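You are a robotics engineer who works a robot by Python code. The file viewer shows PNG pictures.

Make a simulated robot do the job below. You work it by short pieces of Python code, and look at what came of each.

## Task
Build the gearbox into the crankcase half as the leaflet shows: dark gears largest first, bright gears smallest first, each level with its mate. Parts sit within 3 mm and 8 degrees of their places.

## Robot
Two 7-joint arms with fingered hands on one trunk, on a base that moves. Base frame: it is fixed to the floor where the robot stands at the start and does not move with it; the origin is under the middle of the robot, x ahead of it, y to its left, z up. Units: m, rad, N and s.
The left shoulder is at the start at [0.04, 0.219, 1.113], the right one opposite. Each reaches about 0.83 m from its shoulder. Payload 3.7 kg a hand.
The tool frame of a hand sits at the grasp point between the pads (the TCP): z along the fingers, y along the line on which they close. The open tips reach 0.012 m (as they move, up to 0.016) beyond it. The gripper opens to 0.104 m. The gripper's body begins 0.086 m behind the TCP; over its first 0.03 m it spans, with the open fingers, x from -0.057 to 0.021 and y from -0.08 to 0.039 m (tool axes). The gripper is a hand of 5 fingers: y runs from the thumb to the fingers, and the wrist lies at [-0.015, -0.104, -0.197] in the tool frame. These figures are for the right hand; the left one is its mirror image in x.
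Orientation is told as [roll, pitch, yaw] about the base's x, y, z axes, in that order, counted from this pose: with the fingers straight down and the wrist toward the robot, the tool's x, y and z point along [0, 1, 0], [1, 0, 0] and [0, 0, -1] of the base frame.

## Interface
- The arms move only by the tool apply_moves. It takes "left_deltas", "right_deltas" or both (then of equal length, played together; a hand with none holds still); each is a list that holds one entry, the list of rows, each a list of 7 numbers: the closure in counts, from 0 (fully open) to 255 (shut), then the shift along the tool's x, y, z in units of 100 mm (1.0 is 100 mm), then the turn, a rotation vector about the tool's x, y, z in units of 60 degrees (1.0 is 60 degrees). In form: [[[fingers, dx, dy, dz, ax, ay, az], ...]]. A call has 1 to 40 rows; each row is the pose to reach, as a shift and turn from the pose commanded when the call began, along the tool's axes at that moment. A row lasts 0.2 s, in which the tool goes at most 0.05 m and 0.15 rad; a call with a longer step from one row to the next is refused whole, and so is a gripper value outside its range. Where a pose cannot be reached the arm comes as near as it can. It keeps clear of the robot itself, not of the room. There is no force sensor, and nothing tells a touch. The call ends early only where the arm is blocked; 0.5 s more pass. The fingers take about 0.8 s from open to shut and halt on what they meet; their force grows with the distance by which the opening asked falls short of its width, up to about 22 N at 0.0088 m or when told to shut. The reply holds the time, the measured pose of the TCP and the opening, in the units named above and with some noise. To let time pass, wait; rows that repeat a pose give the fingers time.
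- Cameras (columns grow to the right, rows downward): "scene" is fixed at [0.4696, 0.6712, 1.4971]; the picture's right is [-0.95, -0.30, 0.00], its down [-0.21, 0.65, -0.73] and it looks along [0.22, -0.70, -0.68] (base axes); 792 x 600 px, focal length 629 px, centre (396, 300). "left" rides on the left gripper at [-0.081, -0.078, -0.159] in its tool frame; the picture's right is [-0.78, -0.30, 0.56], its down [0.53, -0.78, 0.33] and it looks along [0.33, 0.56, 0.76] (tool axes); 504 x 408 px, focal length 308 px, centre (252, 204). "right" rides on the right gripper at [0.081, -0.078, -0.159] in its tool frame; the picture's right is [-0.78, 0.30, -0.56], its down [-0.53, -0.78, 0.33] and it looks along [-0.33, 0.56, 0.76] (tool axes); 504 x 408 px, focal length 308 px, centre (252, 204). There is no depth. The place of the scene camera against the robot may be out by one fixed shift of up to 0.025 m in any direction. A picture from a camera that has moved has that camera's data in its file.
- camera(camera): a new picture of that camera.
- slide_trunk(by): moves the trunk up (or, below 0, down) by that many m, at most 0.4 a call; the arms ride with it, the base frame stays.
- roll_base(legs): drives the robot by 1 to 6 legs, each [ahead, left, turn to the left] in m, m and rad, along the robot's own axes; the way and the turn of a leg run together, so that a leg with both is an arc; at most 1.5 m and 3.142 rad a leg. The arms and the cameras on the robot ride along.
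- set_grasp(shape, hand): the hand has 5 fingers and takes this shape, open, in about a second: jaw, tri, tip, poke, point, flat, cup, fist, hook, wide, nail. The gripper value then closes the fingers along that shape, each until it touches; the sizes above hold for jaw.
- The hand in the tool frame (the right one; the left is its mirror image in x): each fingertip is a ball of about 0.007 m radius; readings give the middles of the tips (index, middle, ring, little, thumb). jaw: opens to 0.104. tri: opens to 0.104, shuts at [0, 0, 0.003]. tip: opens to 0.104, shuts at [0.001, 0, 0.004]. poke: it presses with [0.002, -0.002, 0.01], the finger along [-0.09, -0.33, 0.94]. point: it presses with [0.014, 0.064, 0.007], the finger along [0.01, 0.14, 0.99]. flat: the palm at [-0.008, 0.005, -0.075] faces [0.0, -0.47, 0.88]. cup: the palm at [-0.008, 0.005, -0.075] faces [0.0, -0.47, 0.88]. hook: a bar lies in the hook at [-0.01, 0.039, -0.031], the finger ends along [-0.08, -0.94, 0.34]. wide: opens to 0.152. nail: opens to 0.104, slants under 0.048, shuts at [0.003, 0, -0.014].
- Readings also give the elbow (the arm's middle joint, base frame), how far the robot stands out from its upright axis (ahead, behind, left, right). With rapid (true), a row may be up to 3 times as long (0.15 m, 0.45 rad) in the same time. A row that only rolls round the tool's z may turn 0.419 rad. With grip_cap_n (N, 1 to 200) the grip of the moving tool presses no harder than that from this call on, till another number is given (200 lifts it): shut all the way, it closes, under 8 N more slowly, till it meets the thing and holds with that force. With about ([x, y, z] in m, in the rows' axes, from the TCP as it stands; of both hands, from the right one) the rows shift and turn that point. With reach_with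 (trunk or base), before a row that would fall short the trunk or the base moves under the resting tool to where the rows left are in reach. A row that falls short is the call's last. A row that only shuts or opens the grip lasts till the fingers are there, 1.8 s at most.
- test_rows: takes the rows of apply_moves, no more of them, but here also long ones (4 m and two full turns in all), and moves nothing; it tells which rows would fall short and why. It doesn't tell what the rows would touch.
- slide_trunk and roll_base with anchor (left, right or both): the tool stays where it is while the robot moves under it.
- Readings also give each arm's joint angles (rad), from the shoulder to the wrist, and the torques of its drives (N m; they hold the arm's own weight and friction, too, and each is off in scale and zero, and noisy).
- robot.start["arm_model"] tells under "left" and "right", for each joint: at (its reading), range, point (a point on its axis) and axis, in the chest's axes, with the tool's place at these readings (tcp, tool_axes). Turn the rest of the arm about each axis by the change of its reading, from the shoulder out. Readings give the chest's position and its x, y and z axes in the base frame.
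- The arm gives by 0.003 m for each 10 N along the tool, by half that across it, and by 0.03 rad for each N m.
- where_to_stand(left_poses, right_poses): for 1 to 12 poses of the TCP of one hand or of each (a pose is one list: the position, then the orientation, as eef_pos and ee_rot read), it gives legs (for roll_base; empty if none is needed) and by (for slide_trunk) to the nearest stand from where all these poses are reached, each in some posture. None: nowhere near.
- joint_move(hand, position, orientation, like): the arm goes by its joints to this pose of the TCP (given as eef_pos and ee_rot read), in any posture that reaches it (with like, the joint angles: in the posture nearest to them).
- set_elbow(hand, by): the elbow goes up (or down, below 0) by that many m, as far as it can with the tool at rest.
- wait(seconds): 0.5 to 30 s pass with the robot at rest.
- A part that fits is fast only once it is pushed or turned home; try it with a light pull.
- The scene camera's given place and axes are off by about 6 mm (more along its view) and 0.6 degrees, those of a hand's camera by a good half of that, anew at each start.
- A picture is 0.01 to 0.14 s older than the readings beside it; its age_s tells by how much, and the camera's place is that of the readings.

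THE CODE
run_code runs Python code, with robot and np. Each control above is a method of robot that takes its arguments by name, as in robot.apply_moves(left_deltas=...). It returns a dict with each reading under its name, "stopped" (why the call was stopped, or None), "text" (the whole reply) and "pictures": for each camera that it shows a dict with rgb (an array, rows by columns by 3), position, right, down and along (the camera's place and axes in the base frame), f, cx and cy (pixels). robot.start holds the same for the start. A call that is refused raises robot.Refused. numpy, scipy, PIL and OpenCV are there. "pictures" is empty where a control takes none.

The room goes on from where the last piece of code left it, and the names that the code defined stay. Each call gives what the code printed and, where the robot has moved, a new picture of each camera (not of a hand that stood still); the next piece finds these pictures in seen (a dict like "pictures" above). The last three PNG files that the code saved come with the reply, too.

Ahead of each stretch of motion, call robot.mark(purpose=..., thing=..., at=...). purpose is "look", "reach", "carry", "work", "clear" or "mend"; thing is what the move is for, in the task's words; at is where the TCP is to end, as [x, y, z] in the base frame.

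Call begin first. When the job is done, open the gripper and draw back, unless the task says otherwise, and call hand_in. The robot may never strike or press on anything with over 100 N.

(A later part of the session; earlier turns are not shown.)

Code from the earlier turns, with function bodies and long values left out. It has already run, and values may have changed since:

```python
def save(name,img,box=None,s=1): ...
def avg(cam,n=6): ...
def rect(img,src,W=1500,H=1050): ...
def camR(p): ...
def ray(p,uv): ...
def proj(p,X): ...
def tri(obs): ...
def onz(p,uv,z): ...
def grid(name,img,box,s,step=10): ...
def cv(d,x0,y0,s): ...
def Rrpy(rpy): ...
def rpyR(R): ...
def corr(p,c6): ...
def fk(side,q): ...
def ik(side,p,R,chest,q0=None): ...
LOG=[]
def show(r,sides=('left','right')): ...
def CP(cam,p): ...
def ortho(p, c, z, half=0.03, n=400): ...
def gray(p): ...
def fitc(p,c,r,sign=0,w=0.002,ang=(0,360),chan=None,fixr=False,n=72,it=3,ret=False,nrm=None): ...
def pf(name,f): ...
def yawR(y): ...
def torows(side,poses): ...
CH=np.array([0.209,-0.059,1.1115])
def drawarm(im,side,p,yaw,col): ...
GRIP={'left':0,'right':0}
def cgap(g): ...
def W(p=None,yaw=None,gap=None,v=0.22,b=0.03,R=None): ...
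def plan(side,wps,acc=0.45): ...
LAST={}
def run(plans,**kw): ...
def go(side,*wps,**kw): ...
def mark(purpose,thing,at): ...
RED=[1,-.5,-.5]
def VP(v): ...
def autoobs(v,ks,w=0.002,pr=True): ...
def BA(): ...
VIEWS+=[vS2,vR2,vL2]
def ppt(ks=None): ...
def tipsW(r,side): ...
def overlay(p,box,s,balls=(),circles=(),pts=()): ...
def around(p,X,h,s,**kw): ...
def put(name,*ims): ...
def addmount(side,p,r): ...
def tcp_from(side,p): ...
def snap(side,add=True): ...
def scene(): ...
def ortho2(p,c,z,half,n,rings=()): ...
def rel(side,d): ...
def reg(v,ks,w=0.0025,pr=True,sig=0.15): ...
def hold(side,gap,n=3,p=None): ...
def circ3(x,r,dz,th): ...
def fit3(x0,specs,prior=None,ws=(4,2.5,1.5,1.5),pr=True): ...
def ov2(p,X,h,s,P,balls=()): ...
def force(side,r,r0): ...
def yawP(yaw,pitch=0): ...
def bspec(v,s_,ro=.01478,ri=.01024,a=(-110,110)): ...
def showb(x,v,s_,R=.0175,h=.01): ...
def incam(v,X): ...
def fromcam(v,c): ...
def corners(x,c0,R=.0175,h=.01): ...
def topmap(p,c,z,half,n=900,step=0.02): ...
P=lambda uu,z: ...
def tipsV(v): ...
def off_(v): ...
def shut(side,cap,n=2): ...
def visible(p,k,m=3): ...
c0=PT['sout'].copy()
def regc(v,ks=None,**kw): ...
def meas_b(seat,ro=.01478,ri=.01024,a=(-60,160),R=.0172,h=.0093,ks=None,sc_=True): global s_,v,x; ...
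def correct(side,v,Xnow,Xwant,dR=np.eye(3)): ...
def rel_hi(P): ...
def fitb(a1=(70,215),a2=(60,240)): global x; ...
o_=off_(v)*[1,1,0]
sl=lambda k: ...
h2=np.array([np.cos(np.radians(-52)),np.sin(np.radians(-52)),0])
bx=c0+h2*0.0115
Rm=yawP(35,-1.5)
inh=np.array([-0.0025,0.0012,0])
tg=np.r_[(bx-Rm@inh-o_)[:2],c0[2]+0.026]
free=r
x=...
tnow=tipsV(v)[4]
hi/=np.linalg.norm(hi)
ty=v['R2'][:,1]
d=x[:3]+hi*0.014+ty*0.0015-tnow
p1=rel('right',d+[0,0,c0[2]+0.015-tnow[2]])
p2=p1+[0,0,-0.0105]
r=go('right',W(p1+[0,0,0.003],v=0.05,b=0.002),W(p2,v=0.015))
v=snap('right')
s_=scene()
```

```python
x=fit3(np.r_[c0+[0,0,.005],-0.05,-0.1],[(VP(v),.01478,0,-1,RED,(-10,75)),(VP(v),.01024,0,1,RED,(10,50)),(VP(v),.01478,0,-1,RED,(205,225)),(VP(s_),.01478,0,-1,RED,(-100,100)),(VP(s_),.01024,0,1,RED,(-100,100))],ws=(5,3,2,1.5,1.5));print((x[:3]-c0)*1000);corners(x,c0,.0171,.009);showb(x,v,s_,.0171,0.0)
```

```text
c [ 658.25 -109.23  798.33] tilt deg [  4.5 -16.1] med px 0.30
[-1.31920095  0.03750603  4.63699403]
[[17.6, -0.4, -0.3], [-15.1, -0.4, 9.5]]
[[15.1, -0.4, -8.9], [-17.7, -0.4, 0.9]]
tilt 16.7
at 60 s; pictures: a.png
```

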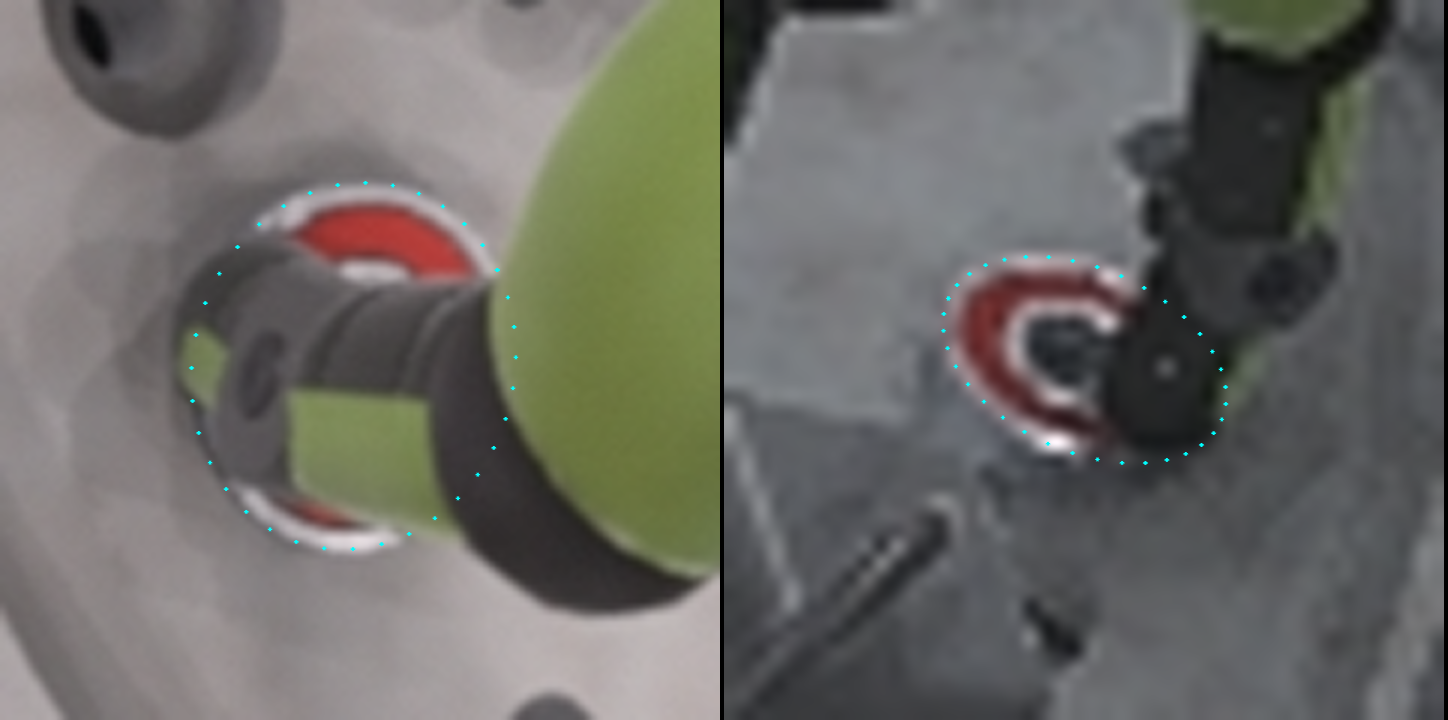

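```python
hi=np.array([-x[4],x[3],0]);hi/=np.linalg.norm(hi);o_=off_(v)*[1,1,0];print(o_);o_=np.array([.0012,0,0])
Rm=yawP(25,0);idx=np.array([0.006,0.0215,0.0038])
P=lambda rr,z:c0+hi*rr+[0,0,z]-Rm@idx-o_
mark('work','large bearing',P(.015,.0093))
r=go('right',W(rel('right',[0,0,0.021]),v=0.05,b=0.003),W(P(.0175,.019),R=Rm,gap=0.029,v=0.1,b=0.002),W(P(.0175,.0145),v=0.02,b=0.001),W(P(.0148,.0093),v=0.01));print(force('right',r,free).round(1))
v=snap('right');s_=scene();regc(v,pr=False);print((tipsV(v)[0]-c0)*1000)
x=fit3(np.r_[c0+[0,0,.005],0.03,-0.1],[(VP(v),.01478,0,-1,RED,(50,170)),(VP(v),.01024,0,1,RED,(30,170)),(VP(v),.01478,0,-1,RED,(-90,-20)),(VP(s_),.01478,0,-1,RED,(80,300)),(VP(s_),.01024,0,1,RED,(80,300))],ws=(5,3,2,1.5,1.5));print((x[:3]-c0)*1000);corners(x,c0,.0171,.009);showb(x,v,s_,.0171,0.0)
```

```text
[1.96510265e-03 7.44510711e-05 0.00000000e+00]
right t 62.1 rows 10 pos [ 656.  -118.9  808.7] err [0.3 0.9 1.9] rot [ 0.1 -0.3 25.2] gap 0.0294 q [ 0.97  0.65 -1.24  2.06  0.63 -1.3   0.89]
   tips [[5.4, 22.2, 3.8], [-11.4, 21.7, 5.0], [-26.9, 20.9, 0.6], [-43.4, 23.3, -11.9], [0.2, -22.0, 2.2]]
[1.5 1.4 1.9]
right tcp(cam) [ 656.8  -120.24  808.92] -cmd [ 1.13 -0.42  2.12] rot [ 0.16 -0.34 25.03]
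[15.30173242  4.11625235 11.19185844]
c [ 658.78 -109.6   797.9 ] tilt deg [  4.3 -11.8] med px 0.20
[-0.78592279 -0.33247709  4.20708608]
[[17.5, 0.0, 0.5], [-15.8, 0.0, 7.9]]
[[15.6, 0.0, -8.3], [-17.8, 0.0, -0.9]]
tilt 12.6
at 62 s; pictures: scene, right, a.png
```

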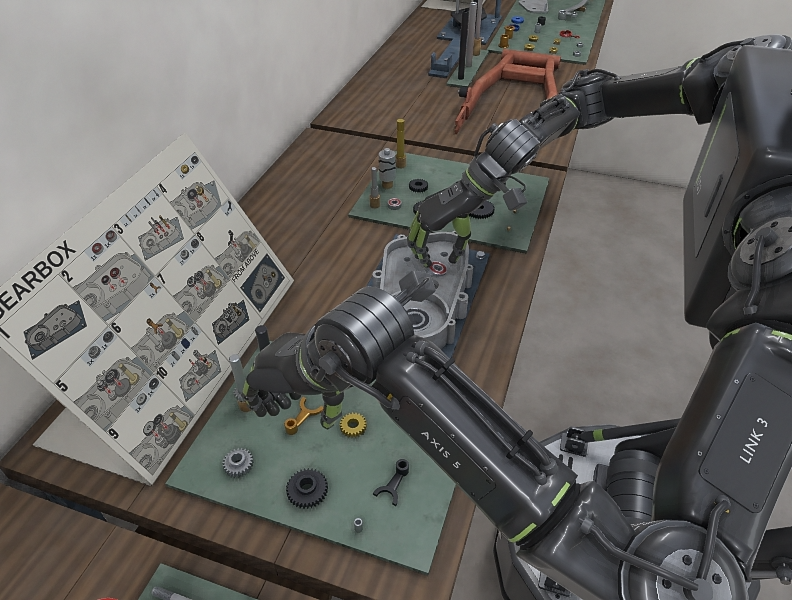

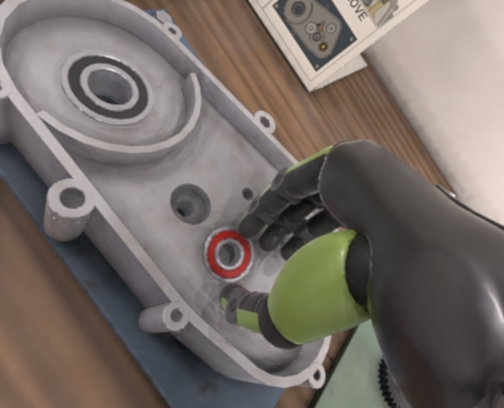

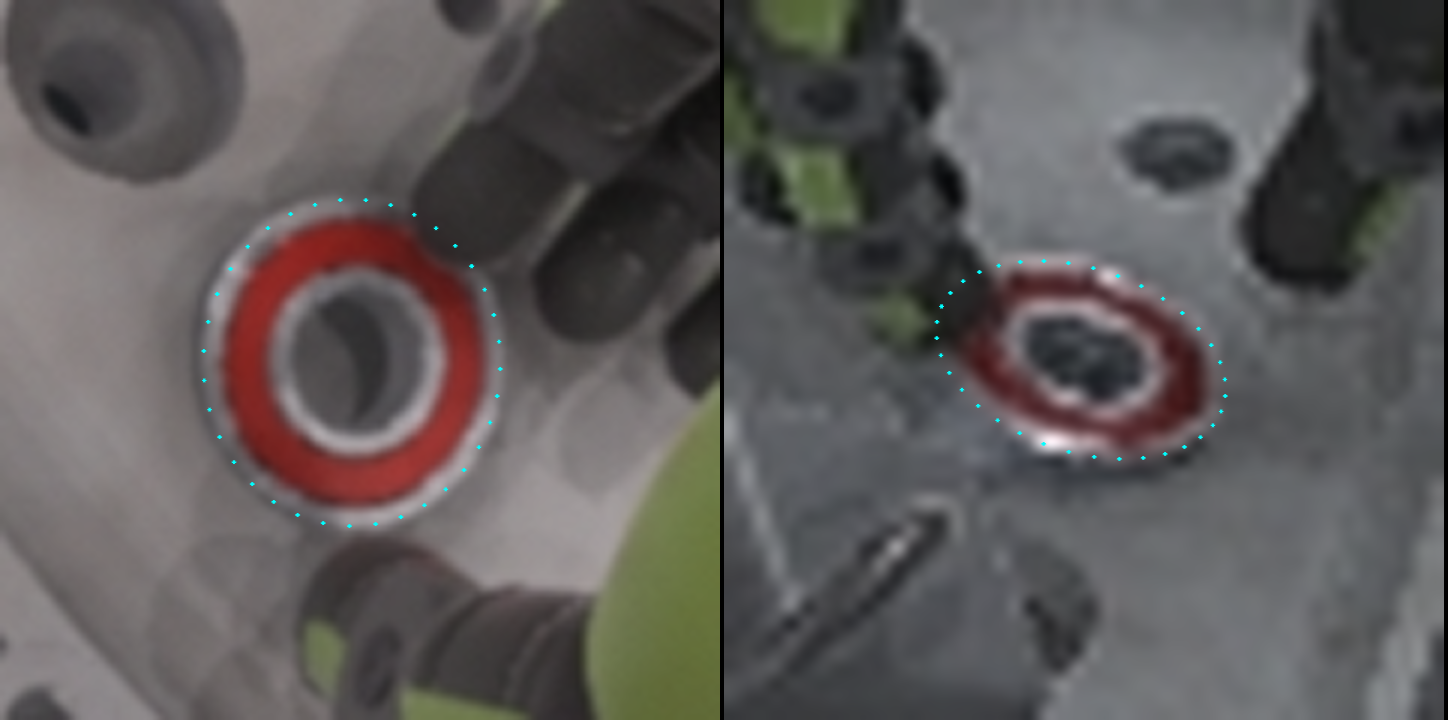

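```python
hi=np.array([-x[4],x[3],0]);hi/=np.linalg.norm(hi)
r=go('right',W(rel('right',-hi*0.003+[0,0,-0.0007]),v=0.005));print(force('right',r,free).round(1))
v=snap('right');s_=scene();regc(v,pr=False);print((tipsV(v)[0]-c0)*1000)
def fitb2():
    global x
    x=fit3(x,[(VP(v),.01478,0,-1,RED,(50,170)),(VP(v),.01024,0,1,RED,(50,170)),(VP(v),.01478,0,-1,RED,(-110,-40)),(VP(v),.01024,0,1,RED,(-110,-40)),(VP(s_),.01478,0,-1,RED,(80,300)),(VP(s_),.01024,0,1,RED,(80,300))],ws=(6,4,2,1.5,1.5));print((x[:3]-c0)*1000);corners(x,c0,.0171,.009);showb(x,v,s_,.0171,0.0)
fitb2()
```

```text
right t 63.4 rows 4 pos [ 656.3 -120.8  809.3] err [3.4 0.1 3.2] rot [ 0.2 -0.3 24.9] gap 0.0289 q [ 0.97  0.65 -1.24  2.06  0.63 -1.3   0.89]
   tips [[6.0, 22.8, 4.1], [-11.4, 21.7, 5.0], [-26.9, 20.9, 0.6], [-43.4, 23.3, -11.9], [0.2, -22.0, 2.2]]
[4.  1.3 3.7]
right tcp(cam) [ 655.64 -120.26  806.49] -cmd [2.78 0.59 0.4 ] rot [ 0.22 -0.25 25.05]
[14.18608384  3.82879774 10.59360989]
c [ 659.13 -109.98  797.55] tilt deg [ 8.1 -7.9] med px 0.23
[-0.43450941 -0.71499341  3.85232307]
[[17.6, 0.2, 0.5], [-16.0, 0.2, 7.2]]
[[15.8, 0.2, -8.3], [-17.7, 0.2, -1.6]]
tilt 11.3
at 63 s; pictures: scene, a.png
```

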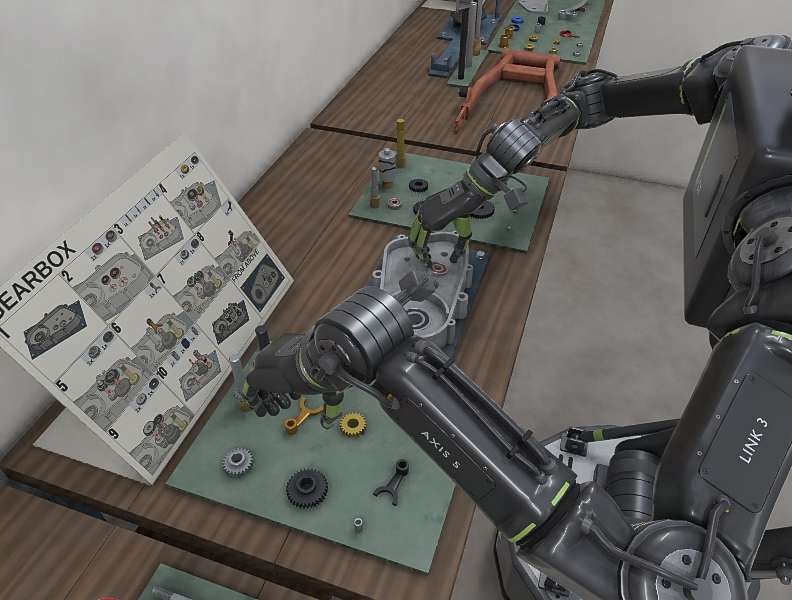

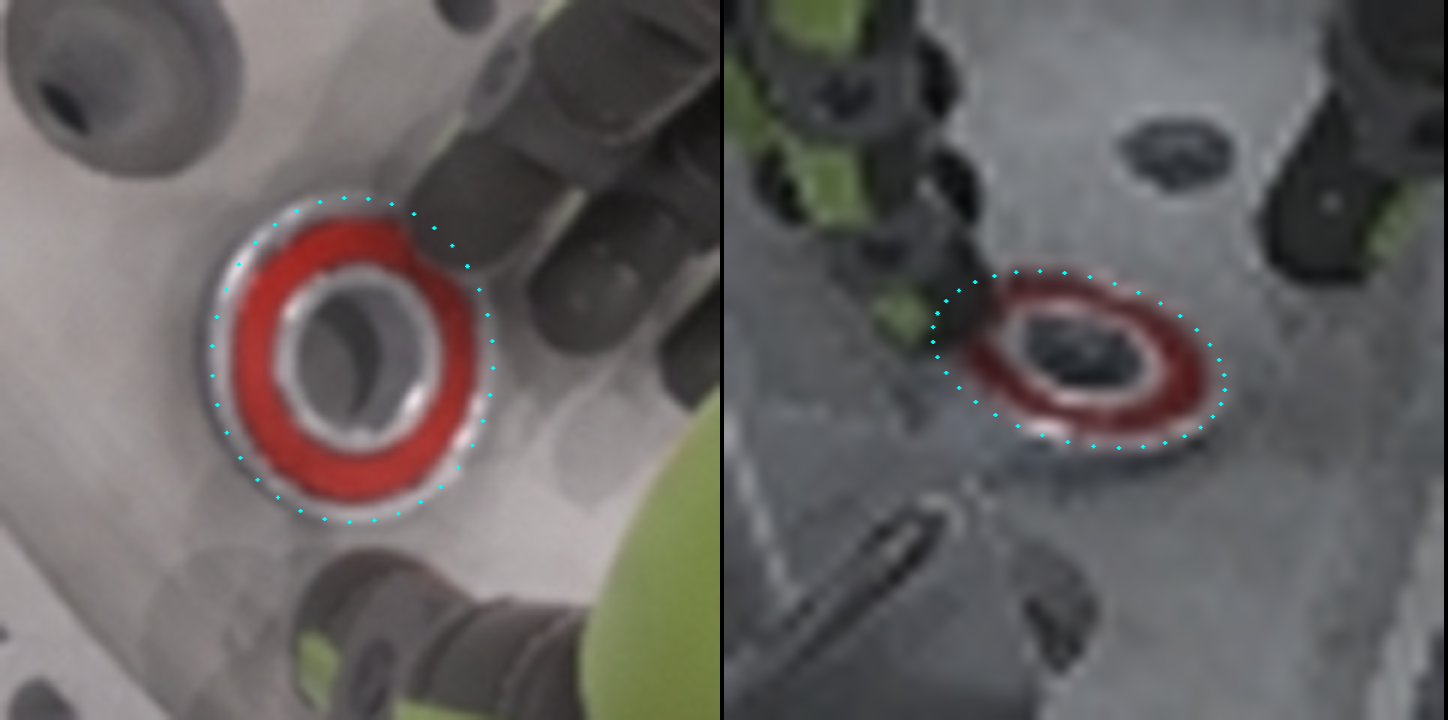

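```python
hi=np.array([-x[4],x[3],0]);hi/=np.linalg.norm(hi);az=np.degrees(np.arctan2(hi[1],hi[0]))+4;hi=np.array([np.cos(np.radians(az)),np.sin(np.radians(az)),0])
Rm=yawP(az,0);mid=np.array([-0.0027,0.0220,0.0042])
P=lambda rr,z:c0+hi*rr+[0,0,z]-Rm@mid-o_
mark('work','large bearing',P(.012,.0075))
r=go('right',W(rel('right',[0.002,0,0.009]),v=0.04,b=0.002),W(P(.015,.0155),R=Rm,v=0.12,b=0.001),W(P(.015,.0115),v=0.02,b=0.001),W(P(.0118,.0075),v=0.01));print(force('right',r,free).round(1))
v=snap('right');s_=scene();regc(v,pr=False);print((tipsV(v)[:2]-c0)*1000)
def fitb3(aH,aS):
    global x
    x=fit3(x,[(VP(v),.01478,0,-1,RED,aH),(VP(v),.01024,0,1,RED,aH),(VP(s_),.01478,0,-1,RED,aS),(VP(s_),.01024,0,1,RED,aS)],ws=(6,4,2,1.5,1.5));print((x[:3]-c0)*1000);corners(x,c0,.0171,.009);showb(x,v,s_,.0171,0.0)
fitb3([(100,200),(-80,-10)],(130,330))
```

```text
right t 66.0 rows 11 pos [ 650.5 -114.9  809. ] err [0.8 0.4 3.6] rot [-0.1 -0.4 49.6] gap 0.0299 q [ 1.02  0.71 -1.26  1.98  0.94 -1.05  0.37]
   tips [[6.3, 20.9, 3.7], [-11.2, 22.0, 2.9], [-26.9, 20.9, 0.6], [-43.4, 23.3, -11.9], [0.2, -22.0, 2.2]]
[0.6 1.8 5.9]
right tcp(cam) [ 652.54 -115.07  808.56] -cmd [2.84 0.21 3.16] rot [-0.17 -0.39 49.6 ]
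[[ 1.35518994 14.91772677 11.21217012]
 [15.39920454  4.42094743 12.03877619]]
c [ 659.2  -109.67  797.81] tilt deg [ 7.8 -8.3] med px 0.30
[-0.36068123 -0.4064153   4.11271502]
[[17.3, 0.0, 0.7], [-16.2, 0.0, 7.5]]
[[15.5, 0.0, -8.1], [-18.0, 0.0, -1.3]]
tilt 11.4
at 66 s; pictures: scene, right, a.png
```

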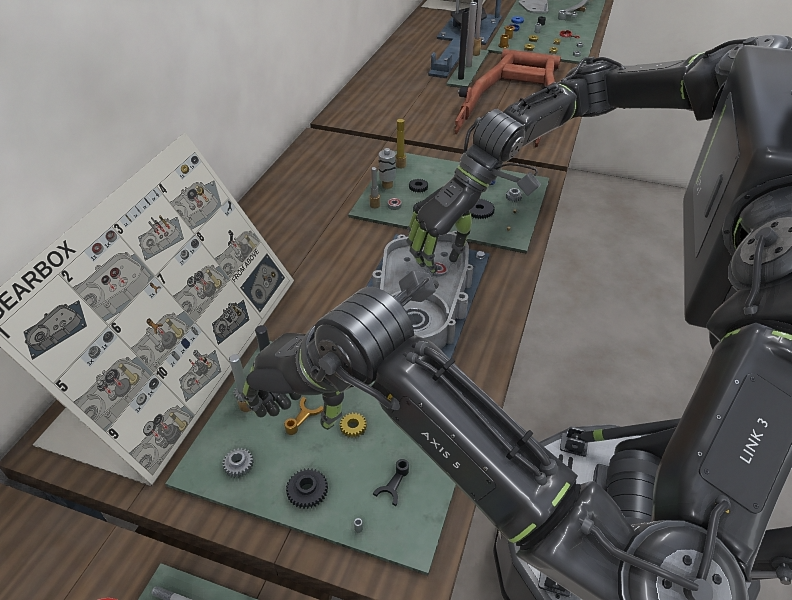

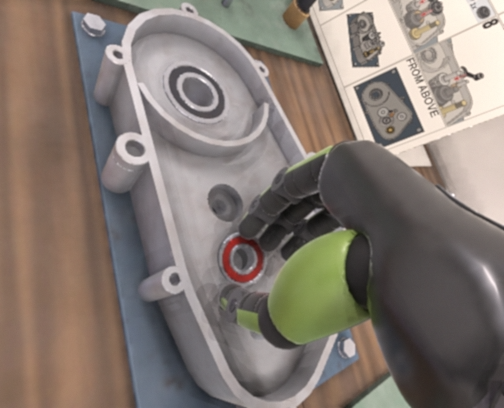

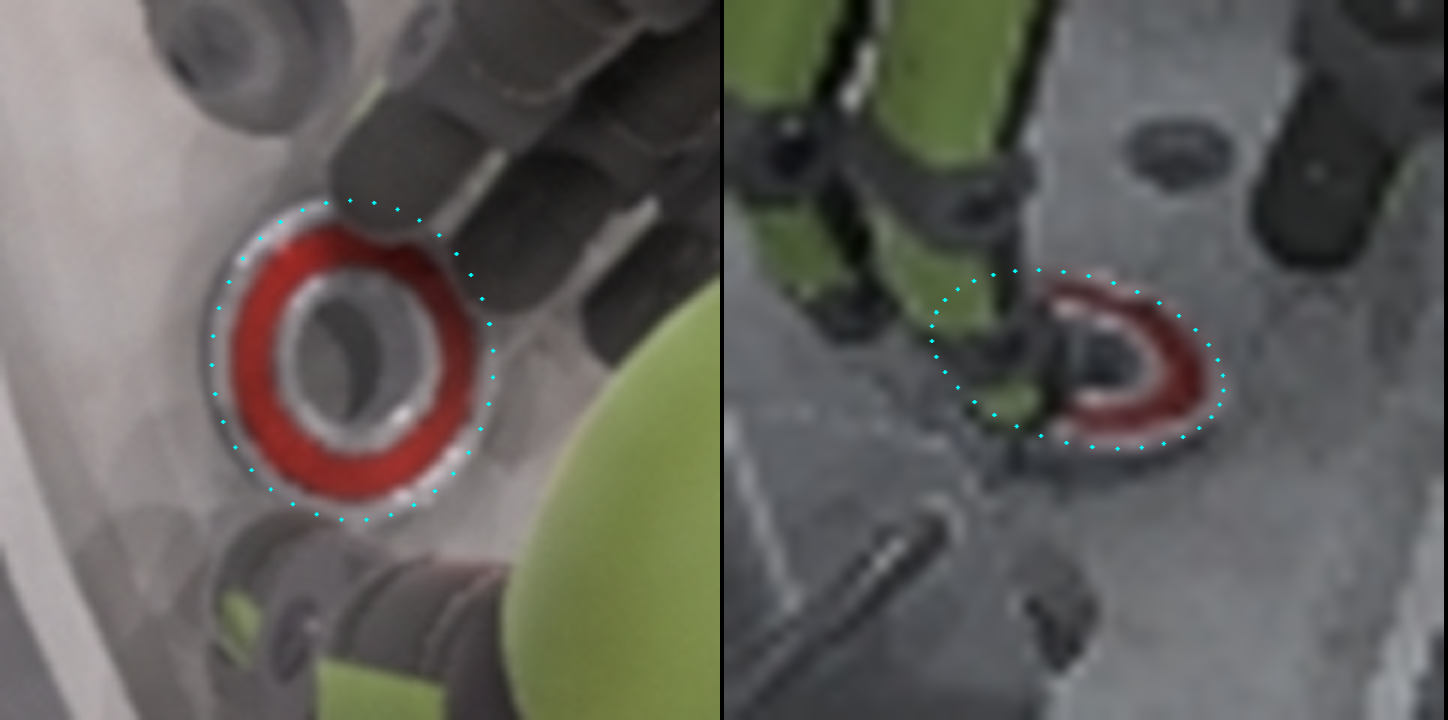

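```python
Rm=yawP(az,-10)
mark('work','large bearing',P(.012,.003))
r=go('right',W(P(.013,.0085),R=Rm,v=0.06,b=0.0005),W(P(.0115,.0025),v=0.01));print(force('right',r,free).round(1))
v=snap('right');s_=scene();regc(v,pr=False);print((tipsV(v)[[0,1,4]]-c0)*1000)
fitb3([(100,200),(-80,-10)],(130,330))
```

```text
right t 68.1 rows 9 pos [ 649.2 -117.1  805.4] err [-0.  -1.3  8.9] rot [ -0.2 -10.3  49.6] gap 0.0315 q [ 0.92  0.8  -1.25  2.04  0.82 -0.83  0.4 ]
   tips [[6.3, 20.9, 3.7], [-10.6, 21.8, 3.3], [-26.9, 20.9, 0.6], [-43.4, 23.3, -11.9], [-0.3, -21.1, 1.5]]
[-1.9 -3.  14.3]
right tcp(cam) [ 650.19 -116.87  805.72] -cmd [ 0.95 -1.06  9.21] rot [ -0.16 -10.41  49.69]
[[-1.57844750e-02  1.38032072e+01  1.18481913e+01]
 [ 1.33950913e+01  3.48925227e+00  1.24404287e+01]
 [-2.19665951e+01 -2.22802972e+01  6.50566205e+00]]
c [ 659.44 -109.92  797.48] tilt deg [ 6.9 -7.5] med px 0.20
[-0.12205179 -0.6545055   3.78599984]
[[17.4, 0.4, 0.8], [-16.3, 0.4, 6.8]]
[[15.8, 0.4, -8.1], [-17.9, 0.4, -2.1]]
tilt 10.2
at 68 s; pictures: scene, right, a.png
```

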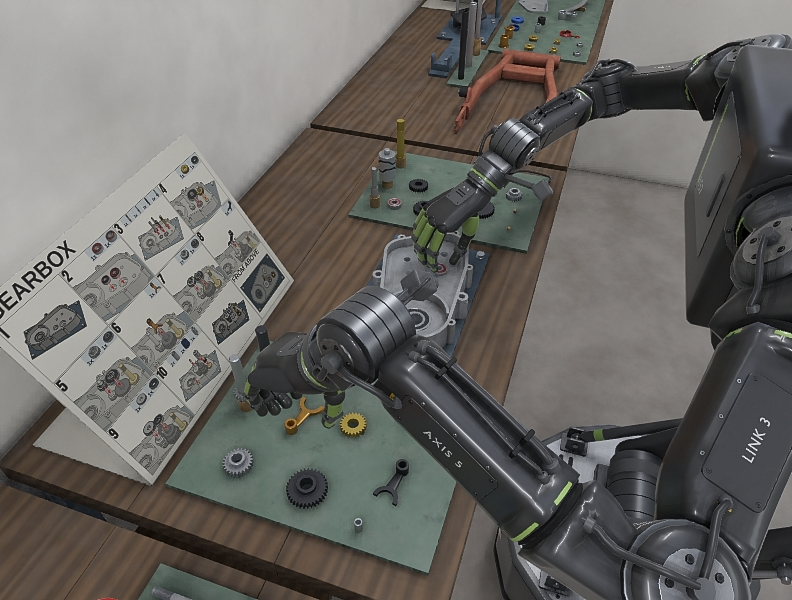

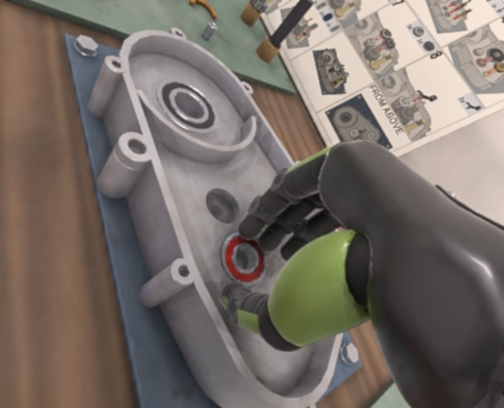

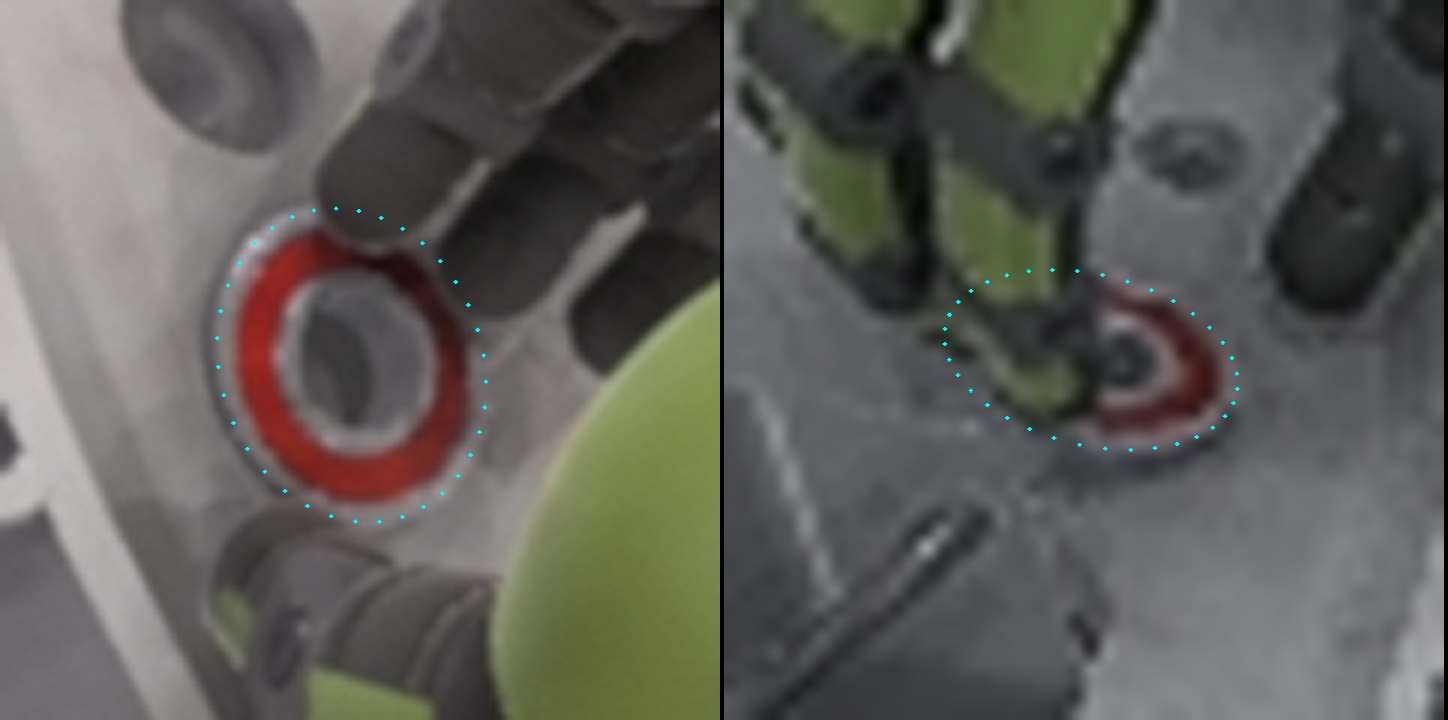

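```python
Rm=yawP(az,-7)
r=go('right',W(P(.013,.0075),R=Rm,v=0.03,b=0.0005),W(P(.0172,.0075),v=0.006));print(force('right',r,free).round(1))
v=snap('right');s_=scene();regc(v,pr=False);print((tipsV(v)[[0,1,4]]-c0)*1000)
fitb3([(100,200),(-80,-10)],(130,330))
```

```text
right t 70.0 rows 7 pos [ 652.1 -111.4  806.6] err [-0.9  0.   3.9] rot [ 0.1 -7.4 49.7] gap 0.0295 q [ 0.96  0.76 -1.26  2.02  0.86 -0.9   0.39]
   tips [[6.1, 20.3, 4.3], [-11.1, 20.6, 3.3], [-26.9, 20.9, 0.6], [-43.4, 23.3, -11.9], [-0.1, -23.8, 3.2]]
[-1.2 -2.4  5.9]
right tcp(cam) [ 654.79 -112.46  804.9 ] -cmd [ 1.82 -1.02  2.21] rot [ 2.000e-02 -7.260e+00  4.967e+01]
[[  3.50662793  16.94521548   9.61536409]
 [ 16.73480327   5.94706114  10.60832845]
 [-20.17917027 -20.53029426   5.25312464]]
c [ 659.34 -109.75  797.84] tilt deg [ 6.5 -8. ] med px 0.22
[-0.22533477 -0.48573951  4.14116388]
[[17.3, 0.2, 1.1], [-16.3, 0.2, 7.2]]
[[15.7, 0.2, -7.8], [-18.0, 0.2, -1.7]]
tilt 10.3
at 70 s; pictures: scene, right, a.png
```

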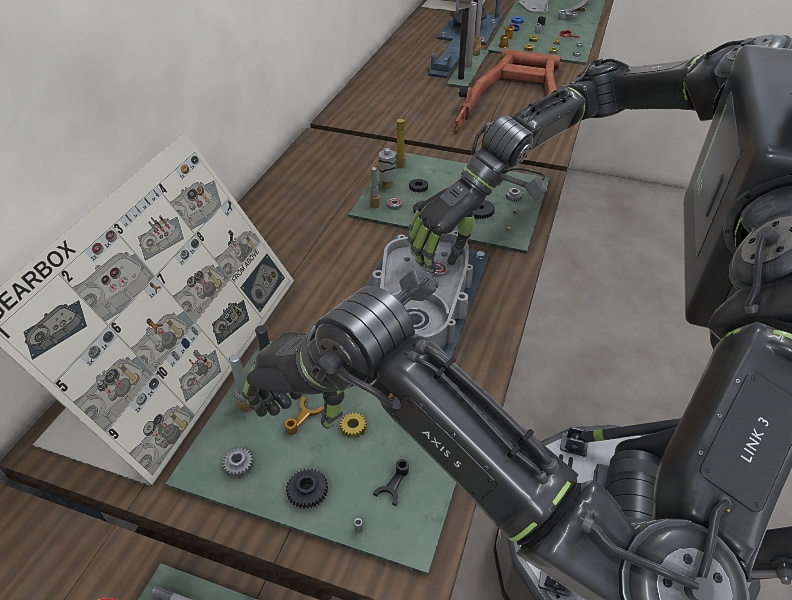

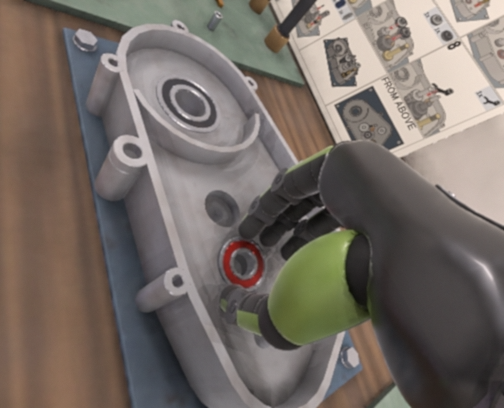

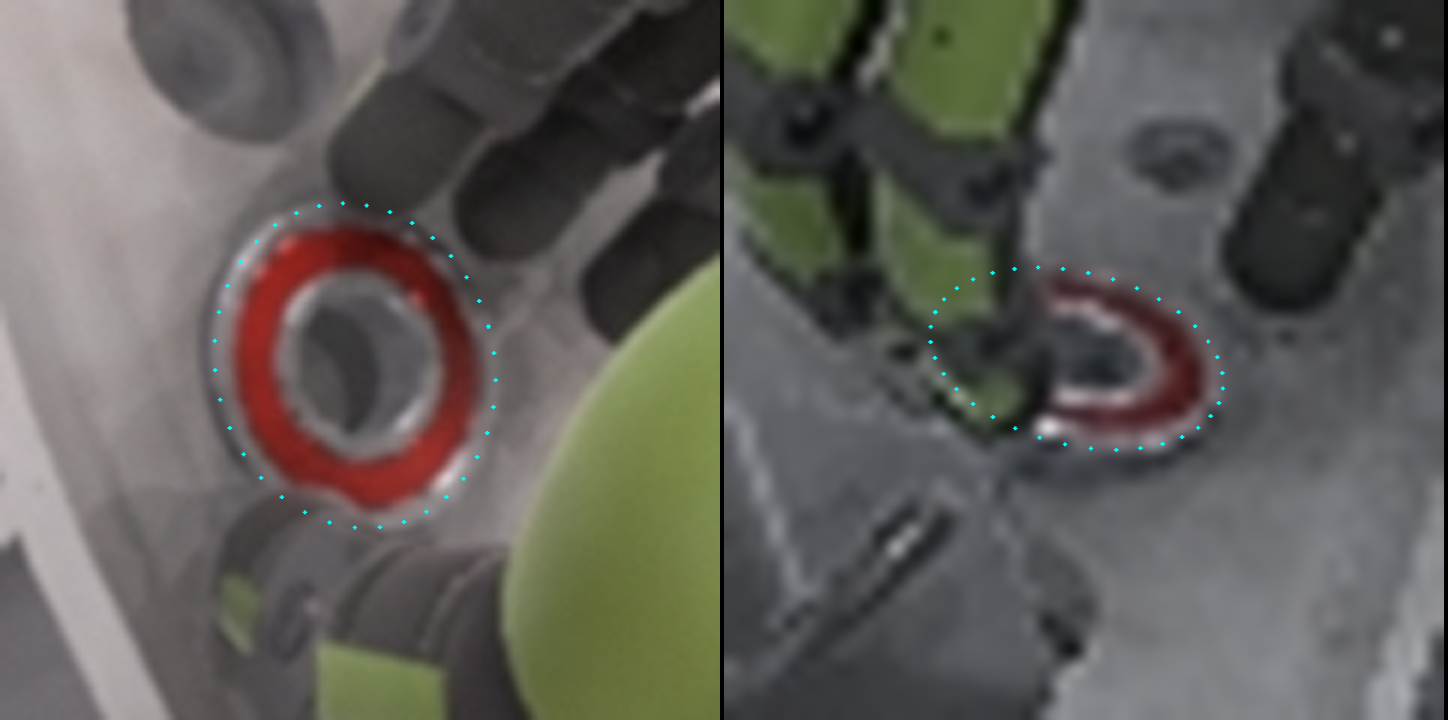

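```python
mark('mend','large bearing',c0+[0,0,0.04])
r=go('right',W(rel('right',[0,0,0.02]),v=0.06,b=0.008),W(c0+[0,0,0.04]-o_,R=yawP(-25,0),gap=0.06,v=0.2))
r=robot.set_grasp(shape='nail',hand='right');LOG.append(r);LAST['r']=r;GRIP['right']=0;show(r,['right'])
r=go('right',W(c0+[0,0,0.025]-o_,gap=0.044,v=0.03));free=r
v=snap('right');s_=scene();regc(v,pr=False);print((tipsV(v)-c0)*1000)
put('a.png',around(VP(v),c0+[0,0,.015],90,4,balls=tipsV(v)),around(VP(s_),c0+[0,0,.03],45,9))
```

```text
right t 73.4 rows 14 pos [ 659.3 -108.3  834.3] err [0.9 1.  0.6] rot [ -0.2   0.  -25. ] gap 0.059 q [ 1.    0.32 -1.23  1.95  0.41 -2.01  1.64]
   tips [[5.9, 36.6, 3.9], [-11.1, 36.5, 4.2], [-27.1, 36.7, -0.2], [-42.9, 39.4, -12.1], [0.4, -37.5, 3.2]]
t 74.3 stopped None
right [ 0.6597 -0.1086  0.8345] [ -0.23   0.11 -24.92] gap 0.097 nail q [ 1.    0.32 -1.23  1.95  0.42 -2.01  1.64]
   tips [[-0.4, 58.0, 1.2], [-9.4, -3.6, -45.7], [-25.2, -7.5, -51.2], [-35.1, -8.8, -58.5], [0.4, -58.7, 2.5]]
right t 75.5 rows 3 pos [ 658.4 -110.3  817.6] err [ 0.  -1.  -1.1] rot [ -0.2   0.1 -24.8] gap 0.0497 q [ 0.97  0.32 -1.25  1.94  0.39 -1.98  1.64]
   tips [[1.0, 31.1, -13.9], [-9.1, -3.1, -46.5], [-24.6, -6.7, -55.1], [-37.5, -8.0, -61.4], [1.3, -33.5, -12.7]]
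right tcp(cam) [ 658.56 -108.65  817.92] -cmd [ 0.2   0.62 -0.78] rot [ -0.28   0.15 -24.85]
[[ 27.37742632 -11.40892885  38.8907787 ]
 [ -7.71734059  -6.04032003  71.6618845 ]
 [-17.46039841 -18.54930897  80.36636725]
 [-24.03532869 -29.67752952  86.7478247 ]
 [-31.0994336   16.05311133  37.89921255]]
at 76 s; pictures: scene, right, a.png
```

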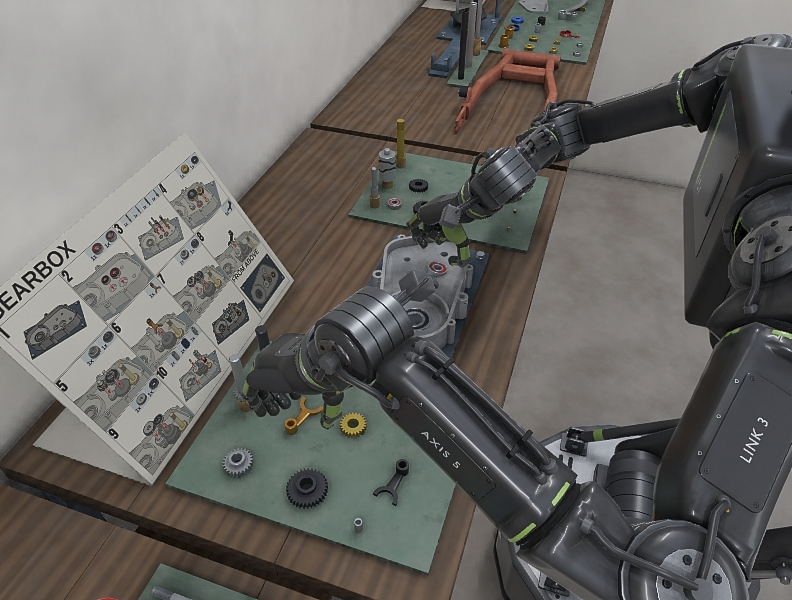

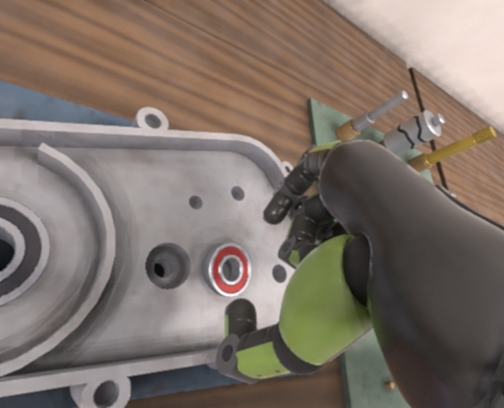

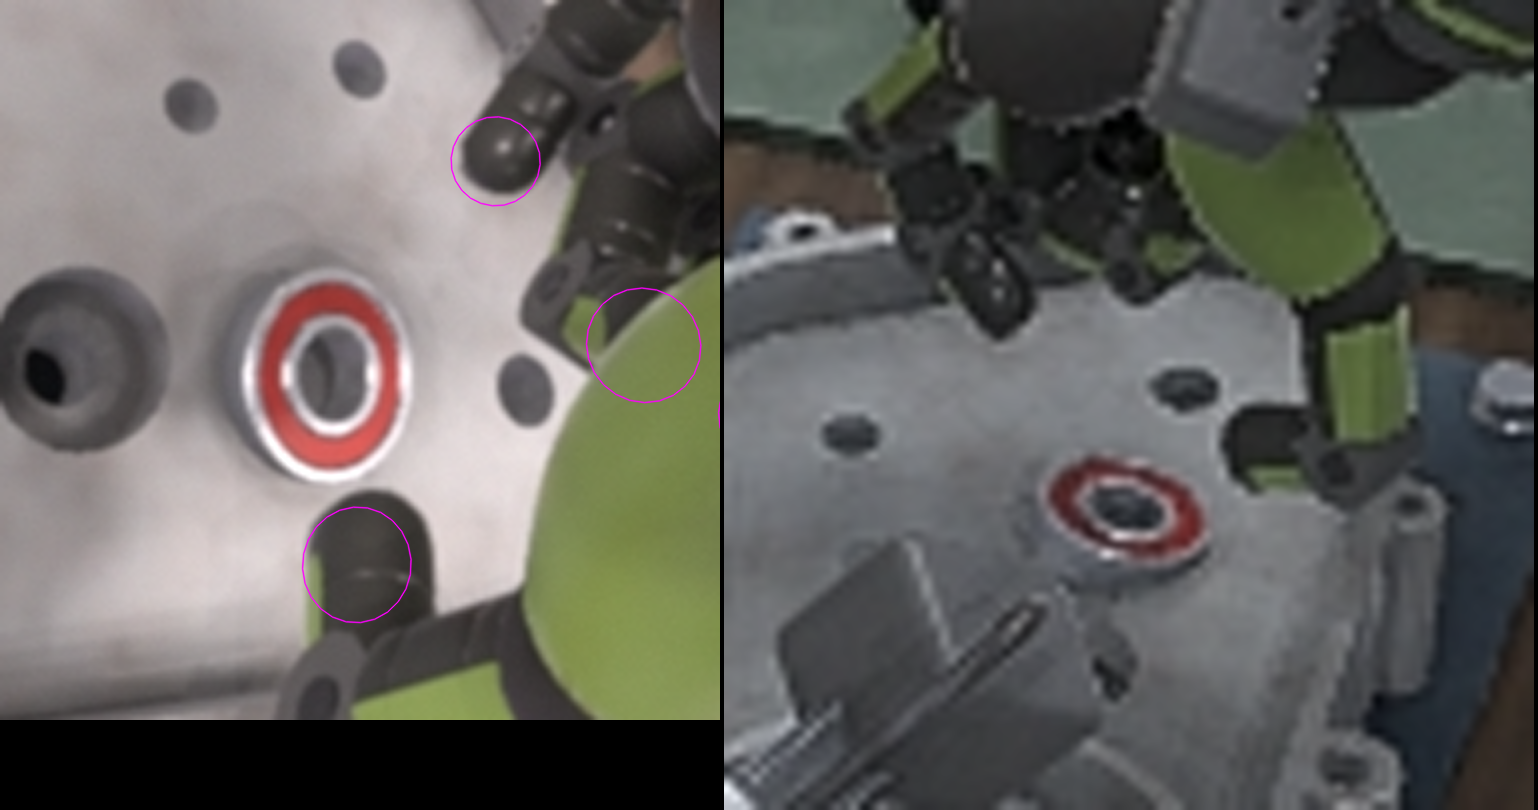

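```python
q0=np.array(LAST['r']['right_joint angles'])
for yw in (-60,-50,90,110,125):
    q,e,mg=ik('right',c0+[0,0,-0.008],yawR(yw),CH,q0);print(yw,q.round(2),round(e,1),round(mg,2),(fk('right',q)[2][3]+CH).round(2))
for yws in [(-40,-55),(10,50,90,120)]:
    t=robot.test_rows(right_deltas=[torows('right',[(c0+[0,0,0.025],yawR(y),147) for y in yws]+[(c0+[0,0,-0.009],yawR(yws[-1]),147)])]);print(t['text'])
x=fit3(x,bspec(v,s_,a=(-180,180))[:2]+[(VP(s_),.01478,0,-1,RED,(0,360)),(VP(s_),.01024,0,1,RED,(0,360))]);print((x[:3]-c0)*1000);corners(x,c0,.0171,.0092)
put('a.png',overlay(VP(v),(200,130,350,400),5),around(VP(s_),tipsV(v)[4],18,20),around(VP(s_),tipsV(v)[0],18,20))
```

```text
-60 [ 1.56  0.11 -1.99  1.63  1.21 -1.71  2.63] 0.0 0.29 [ 0.56 -0.29  1.1 ]
-50 [ 1.54  0.16 -1.96  1.71  1.08 -1.7   2.5 ] 0.0 0.31 [ 0.56 -0.31  1.09]
90 [ 1.02  0.59 -1.21  1.61  1.54 -1.12 -0.73] 0.0 0.89 [ 0.48 -0.44  0.98]
110 [ 1.1   0.51 -1.27  1.44  1.74 -1.27 -1.14] 0.0 0.74 [ 0.51 -0.41  0.99]
125 [ 1.18  0.43 -1.35  1.3   1.85 -1.4  -1.41] 0.0 0.61 [ 0.52 -0.39  1.  ]
every row is in reach
right fingertips at the last pose, as now bent (base frame): [[0.678, -0.134, 0.798], [0.651, -0.112, 0.832], [0.635, -0.118, 0.84], [0.625, -0.124, 0.847], [0.641, -0.082, 0.797]]
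every row is in reach
right fingertips at the last pose, as now bent (base frame): [[0.643, -0.083, 0.798], [0.669, -0.107, 0.832], [0.685, -0.103, 0.84], [0.696, -0.098, 0.847], [0.675, -0.138, 0.797]]
c [ 658.91 -110.66  797.7 ] tilt deg [ 7.5 -7.8] med px 0.24
[-0.65125092 -1.38982591  4.00508697]
[[18.2, 0.6, 0.8], [-15.4, 0.6, 7.2]]
[[16.5, 0.6, -8.2], [-17.1, 0.6, -1.8]]
tilt 10.8
at 76 s; pictures: scene
```

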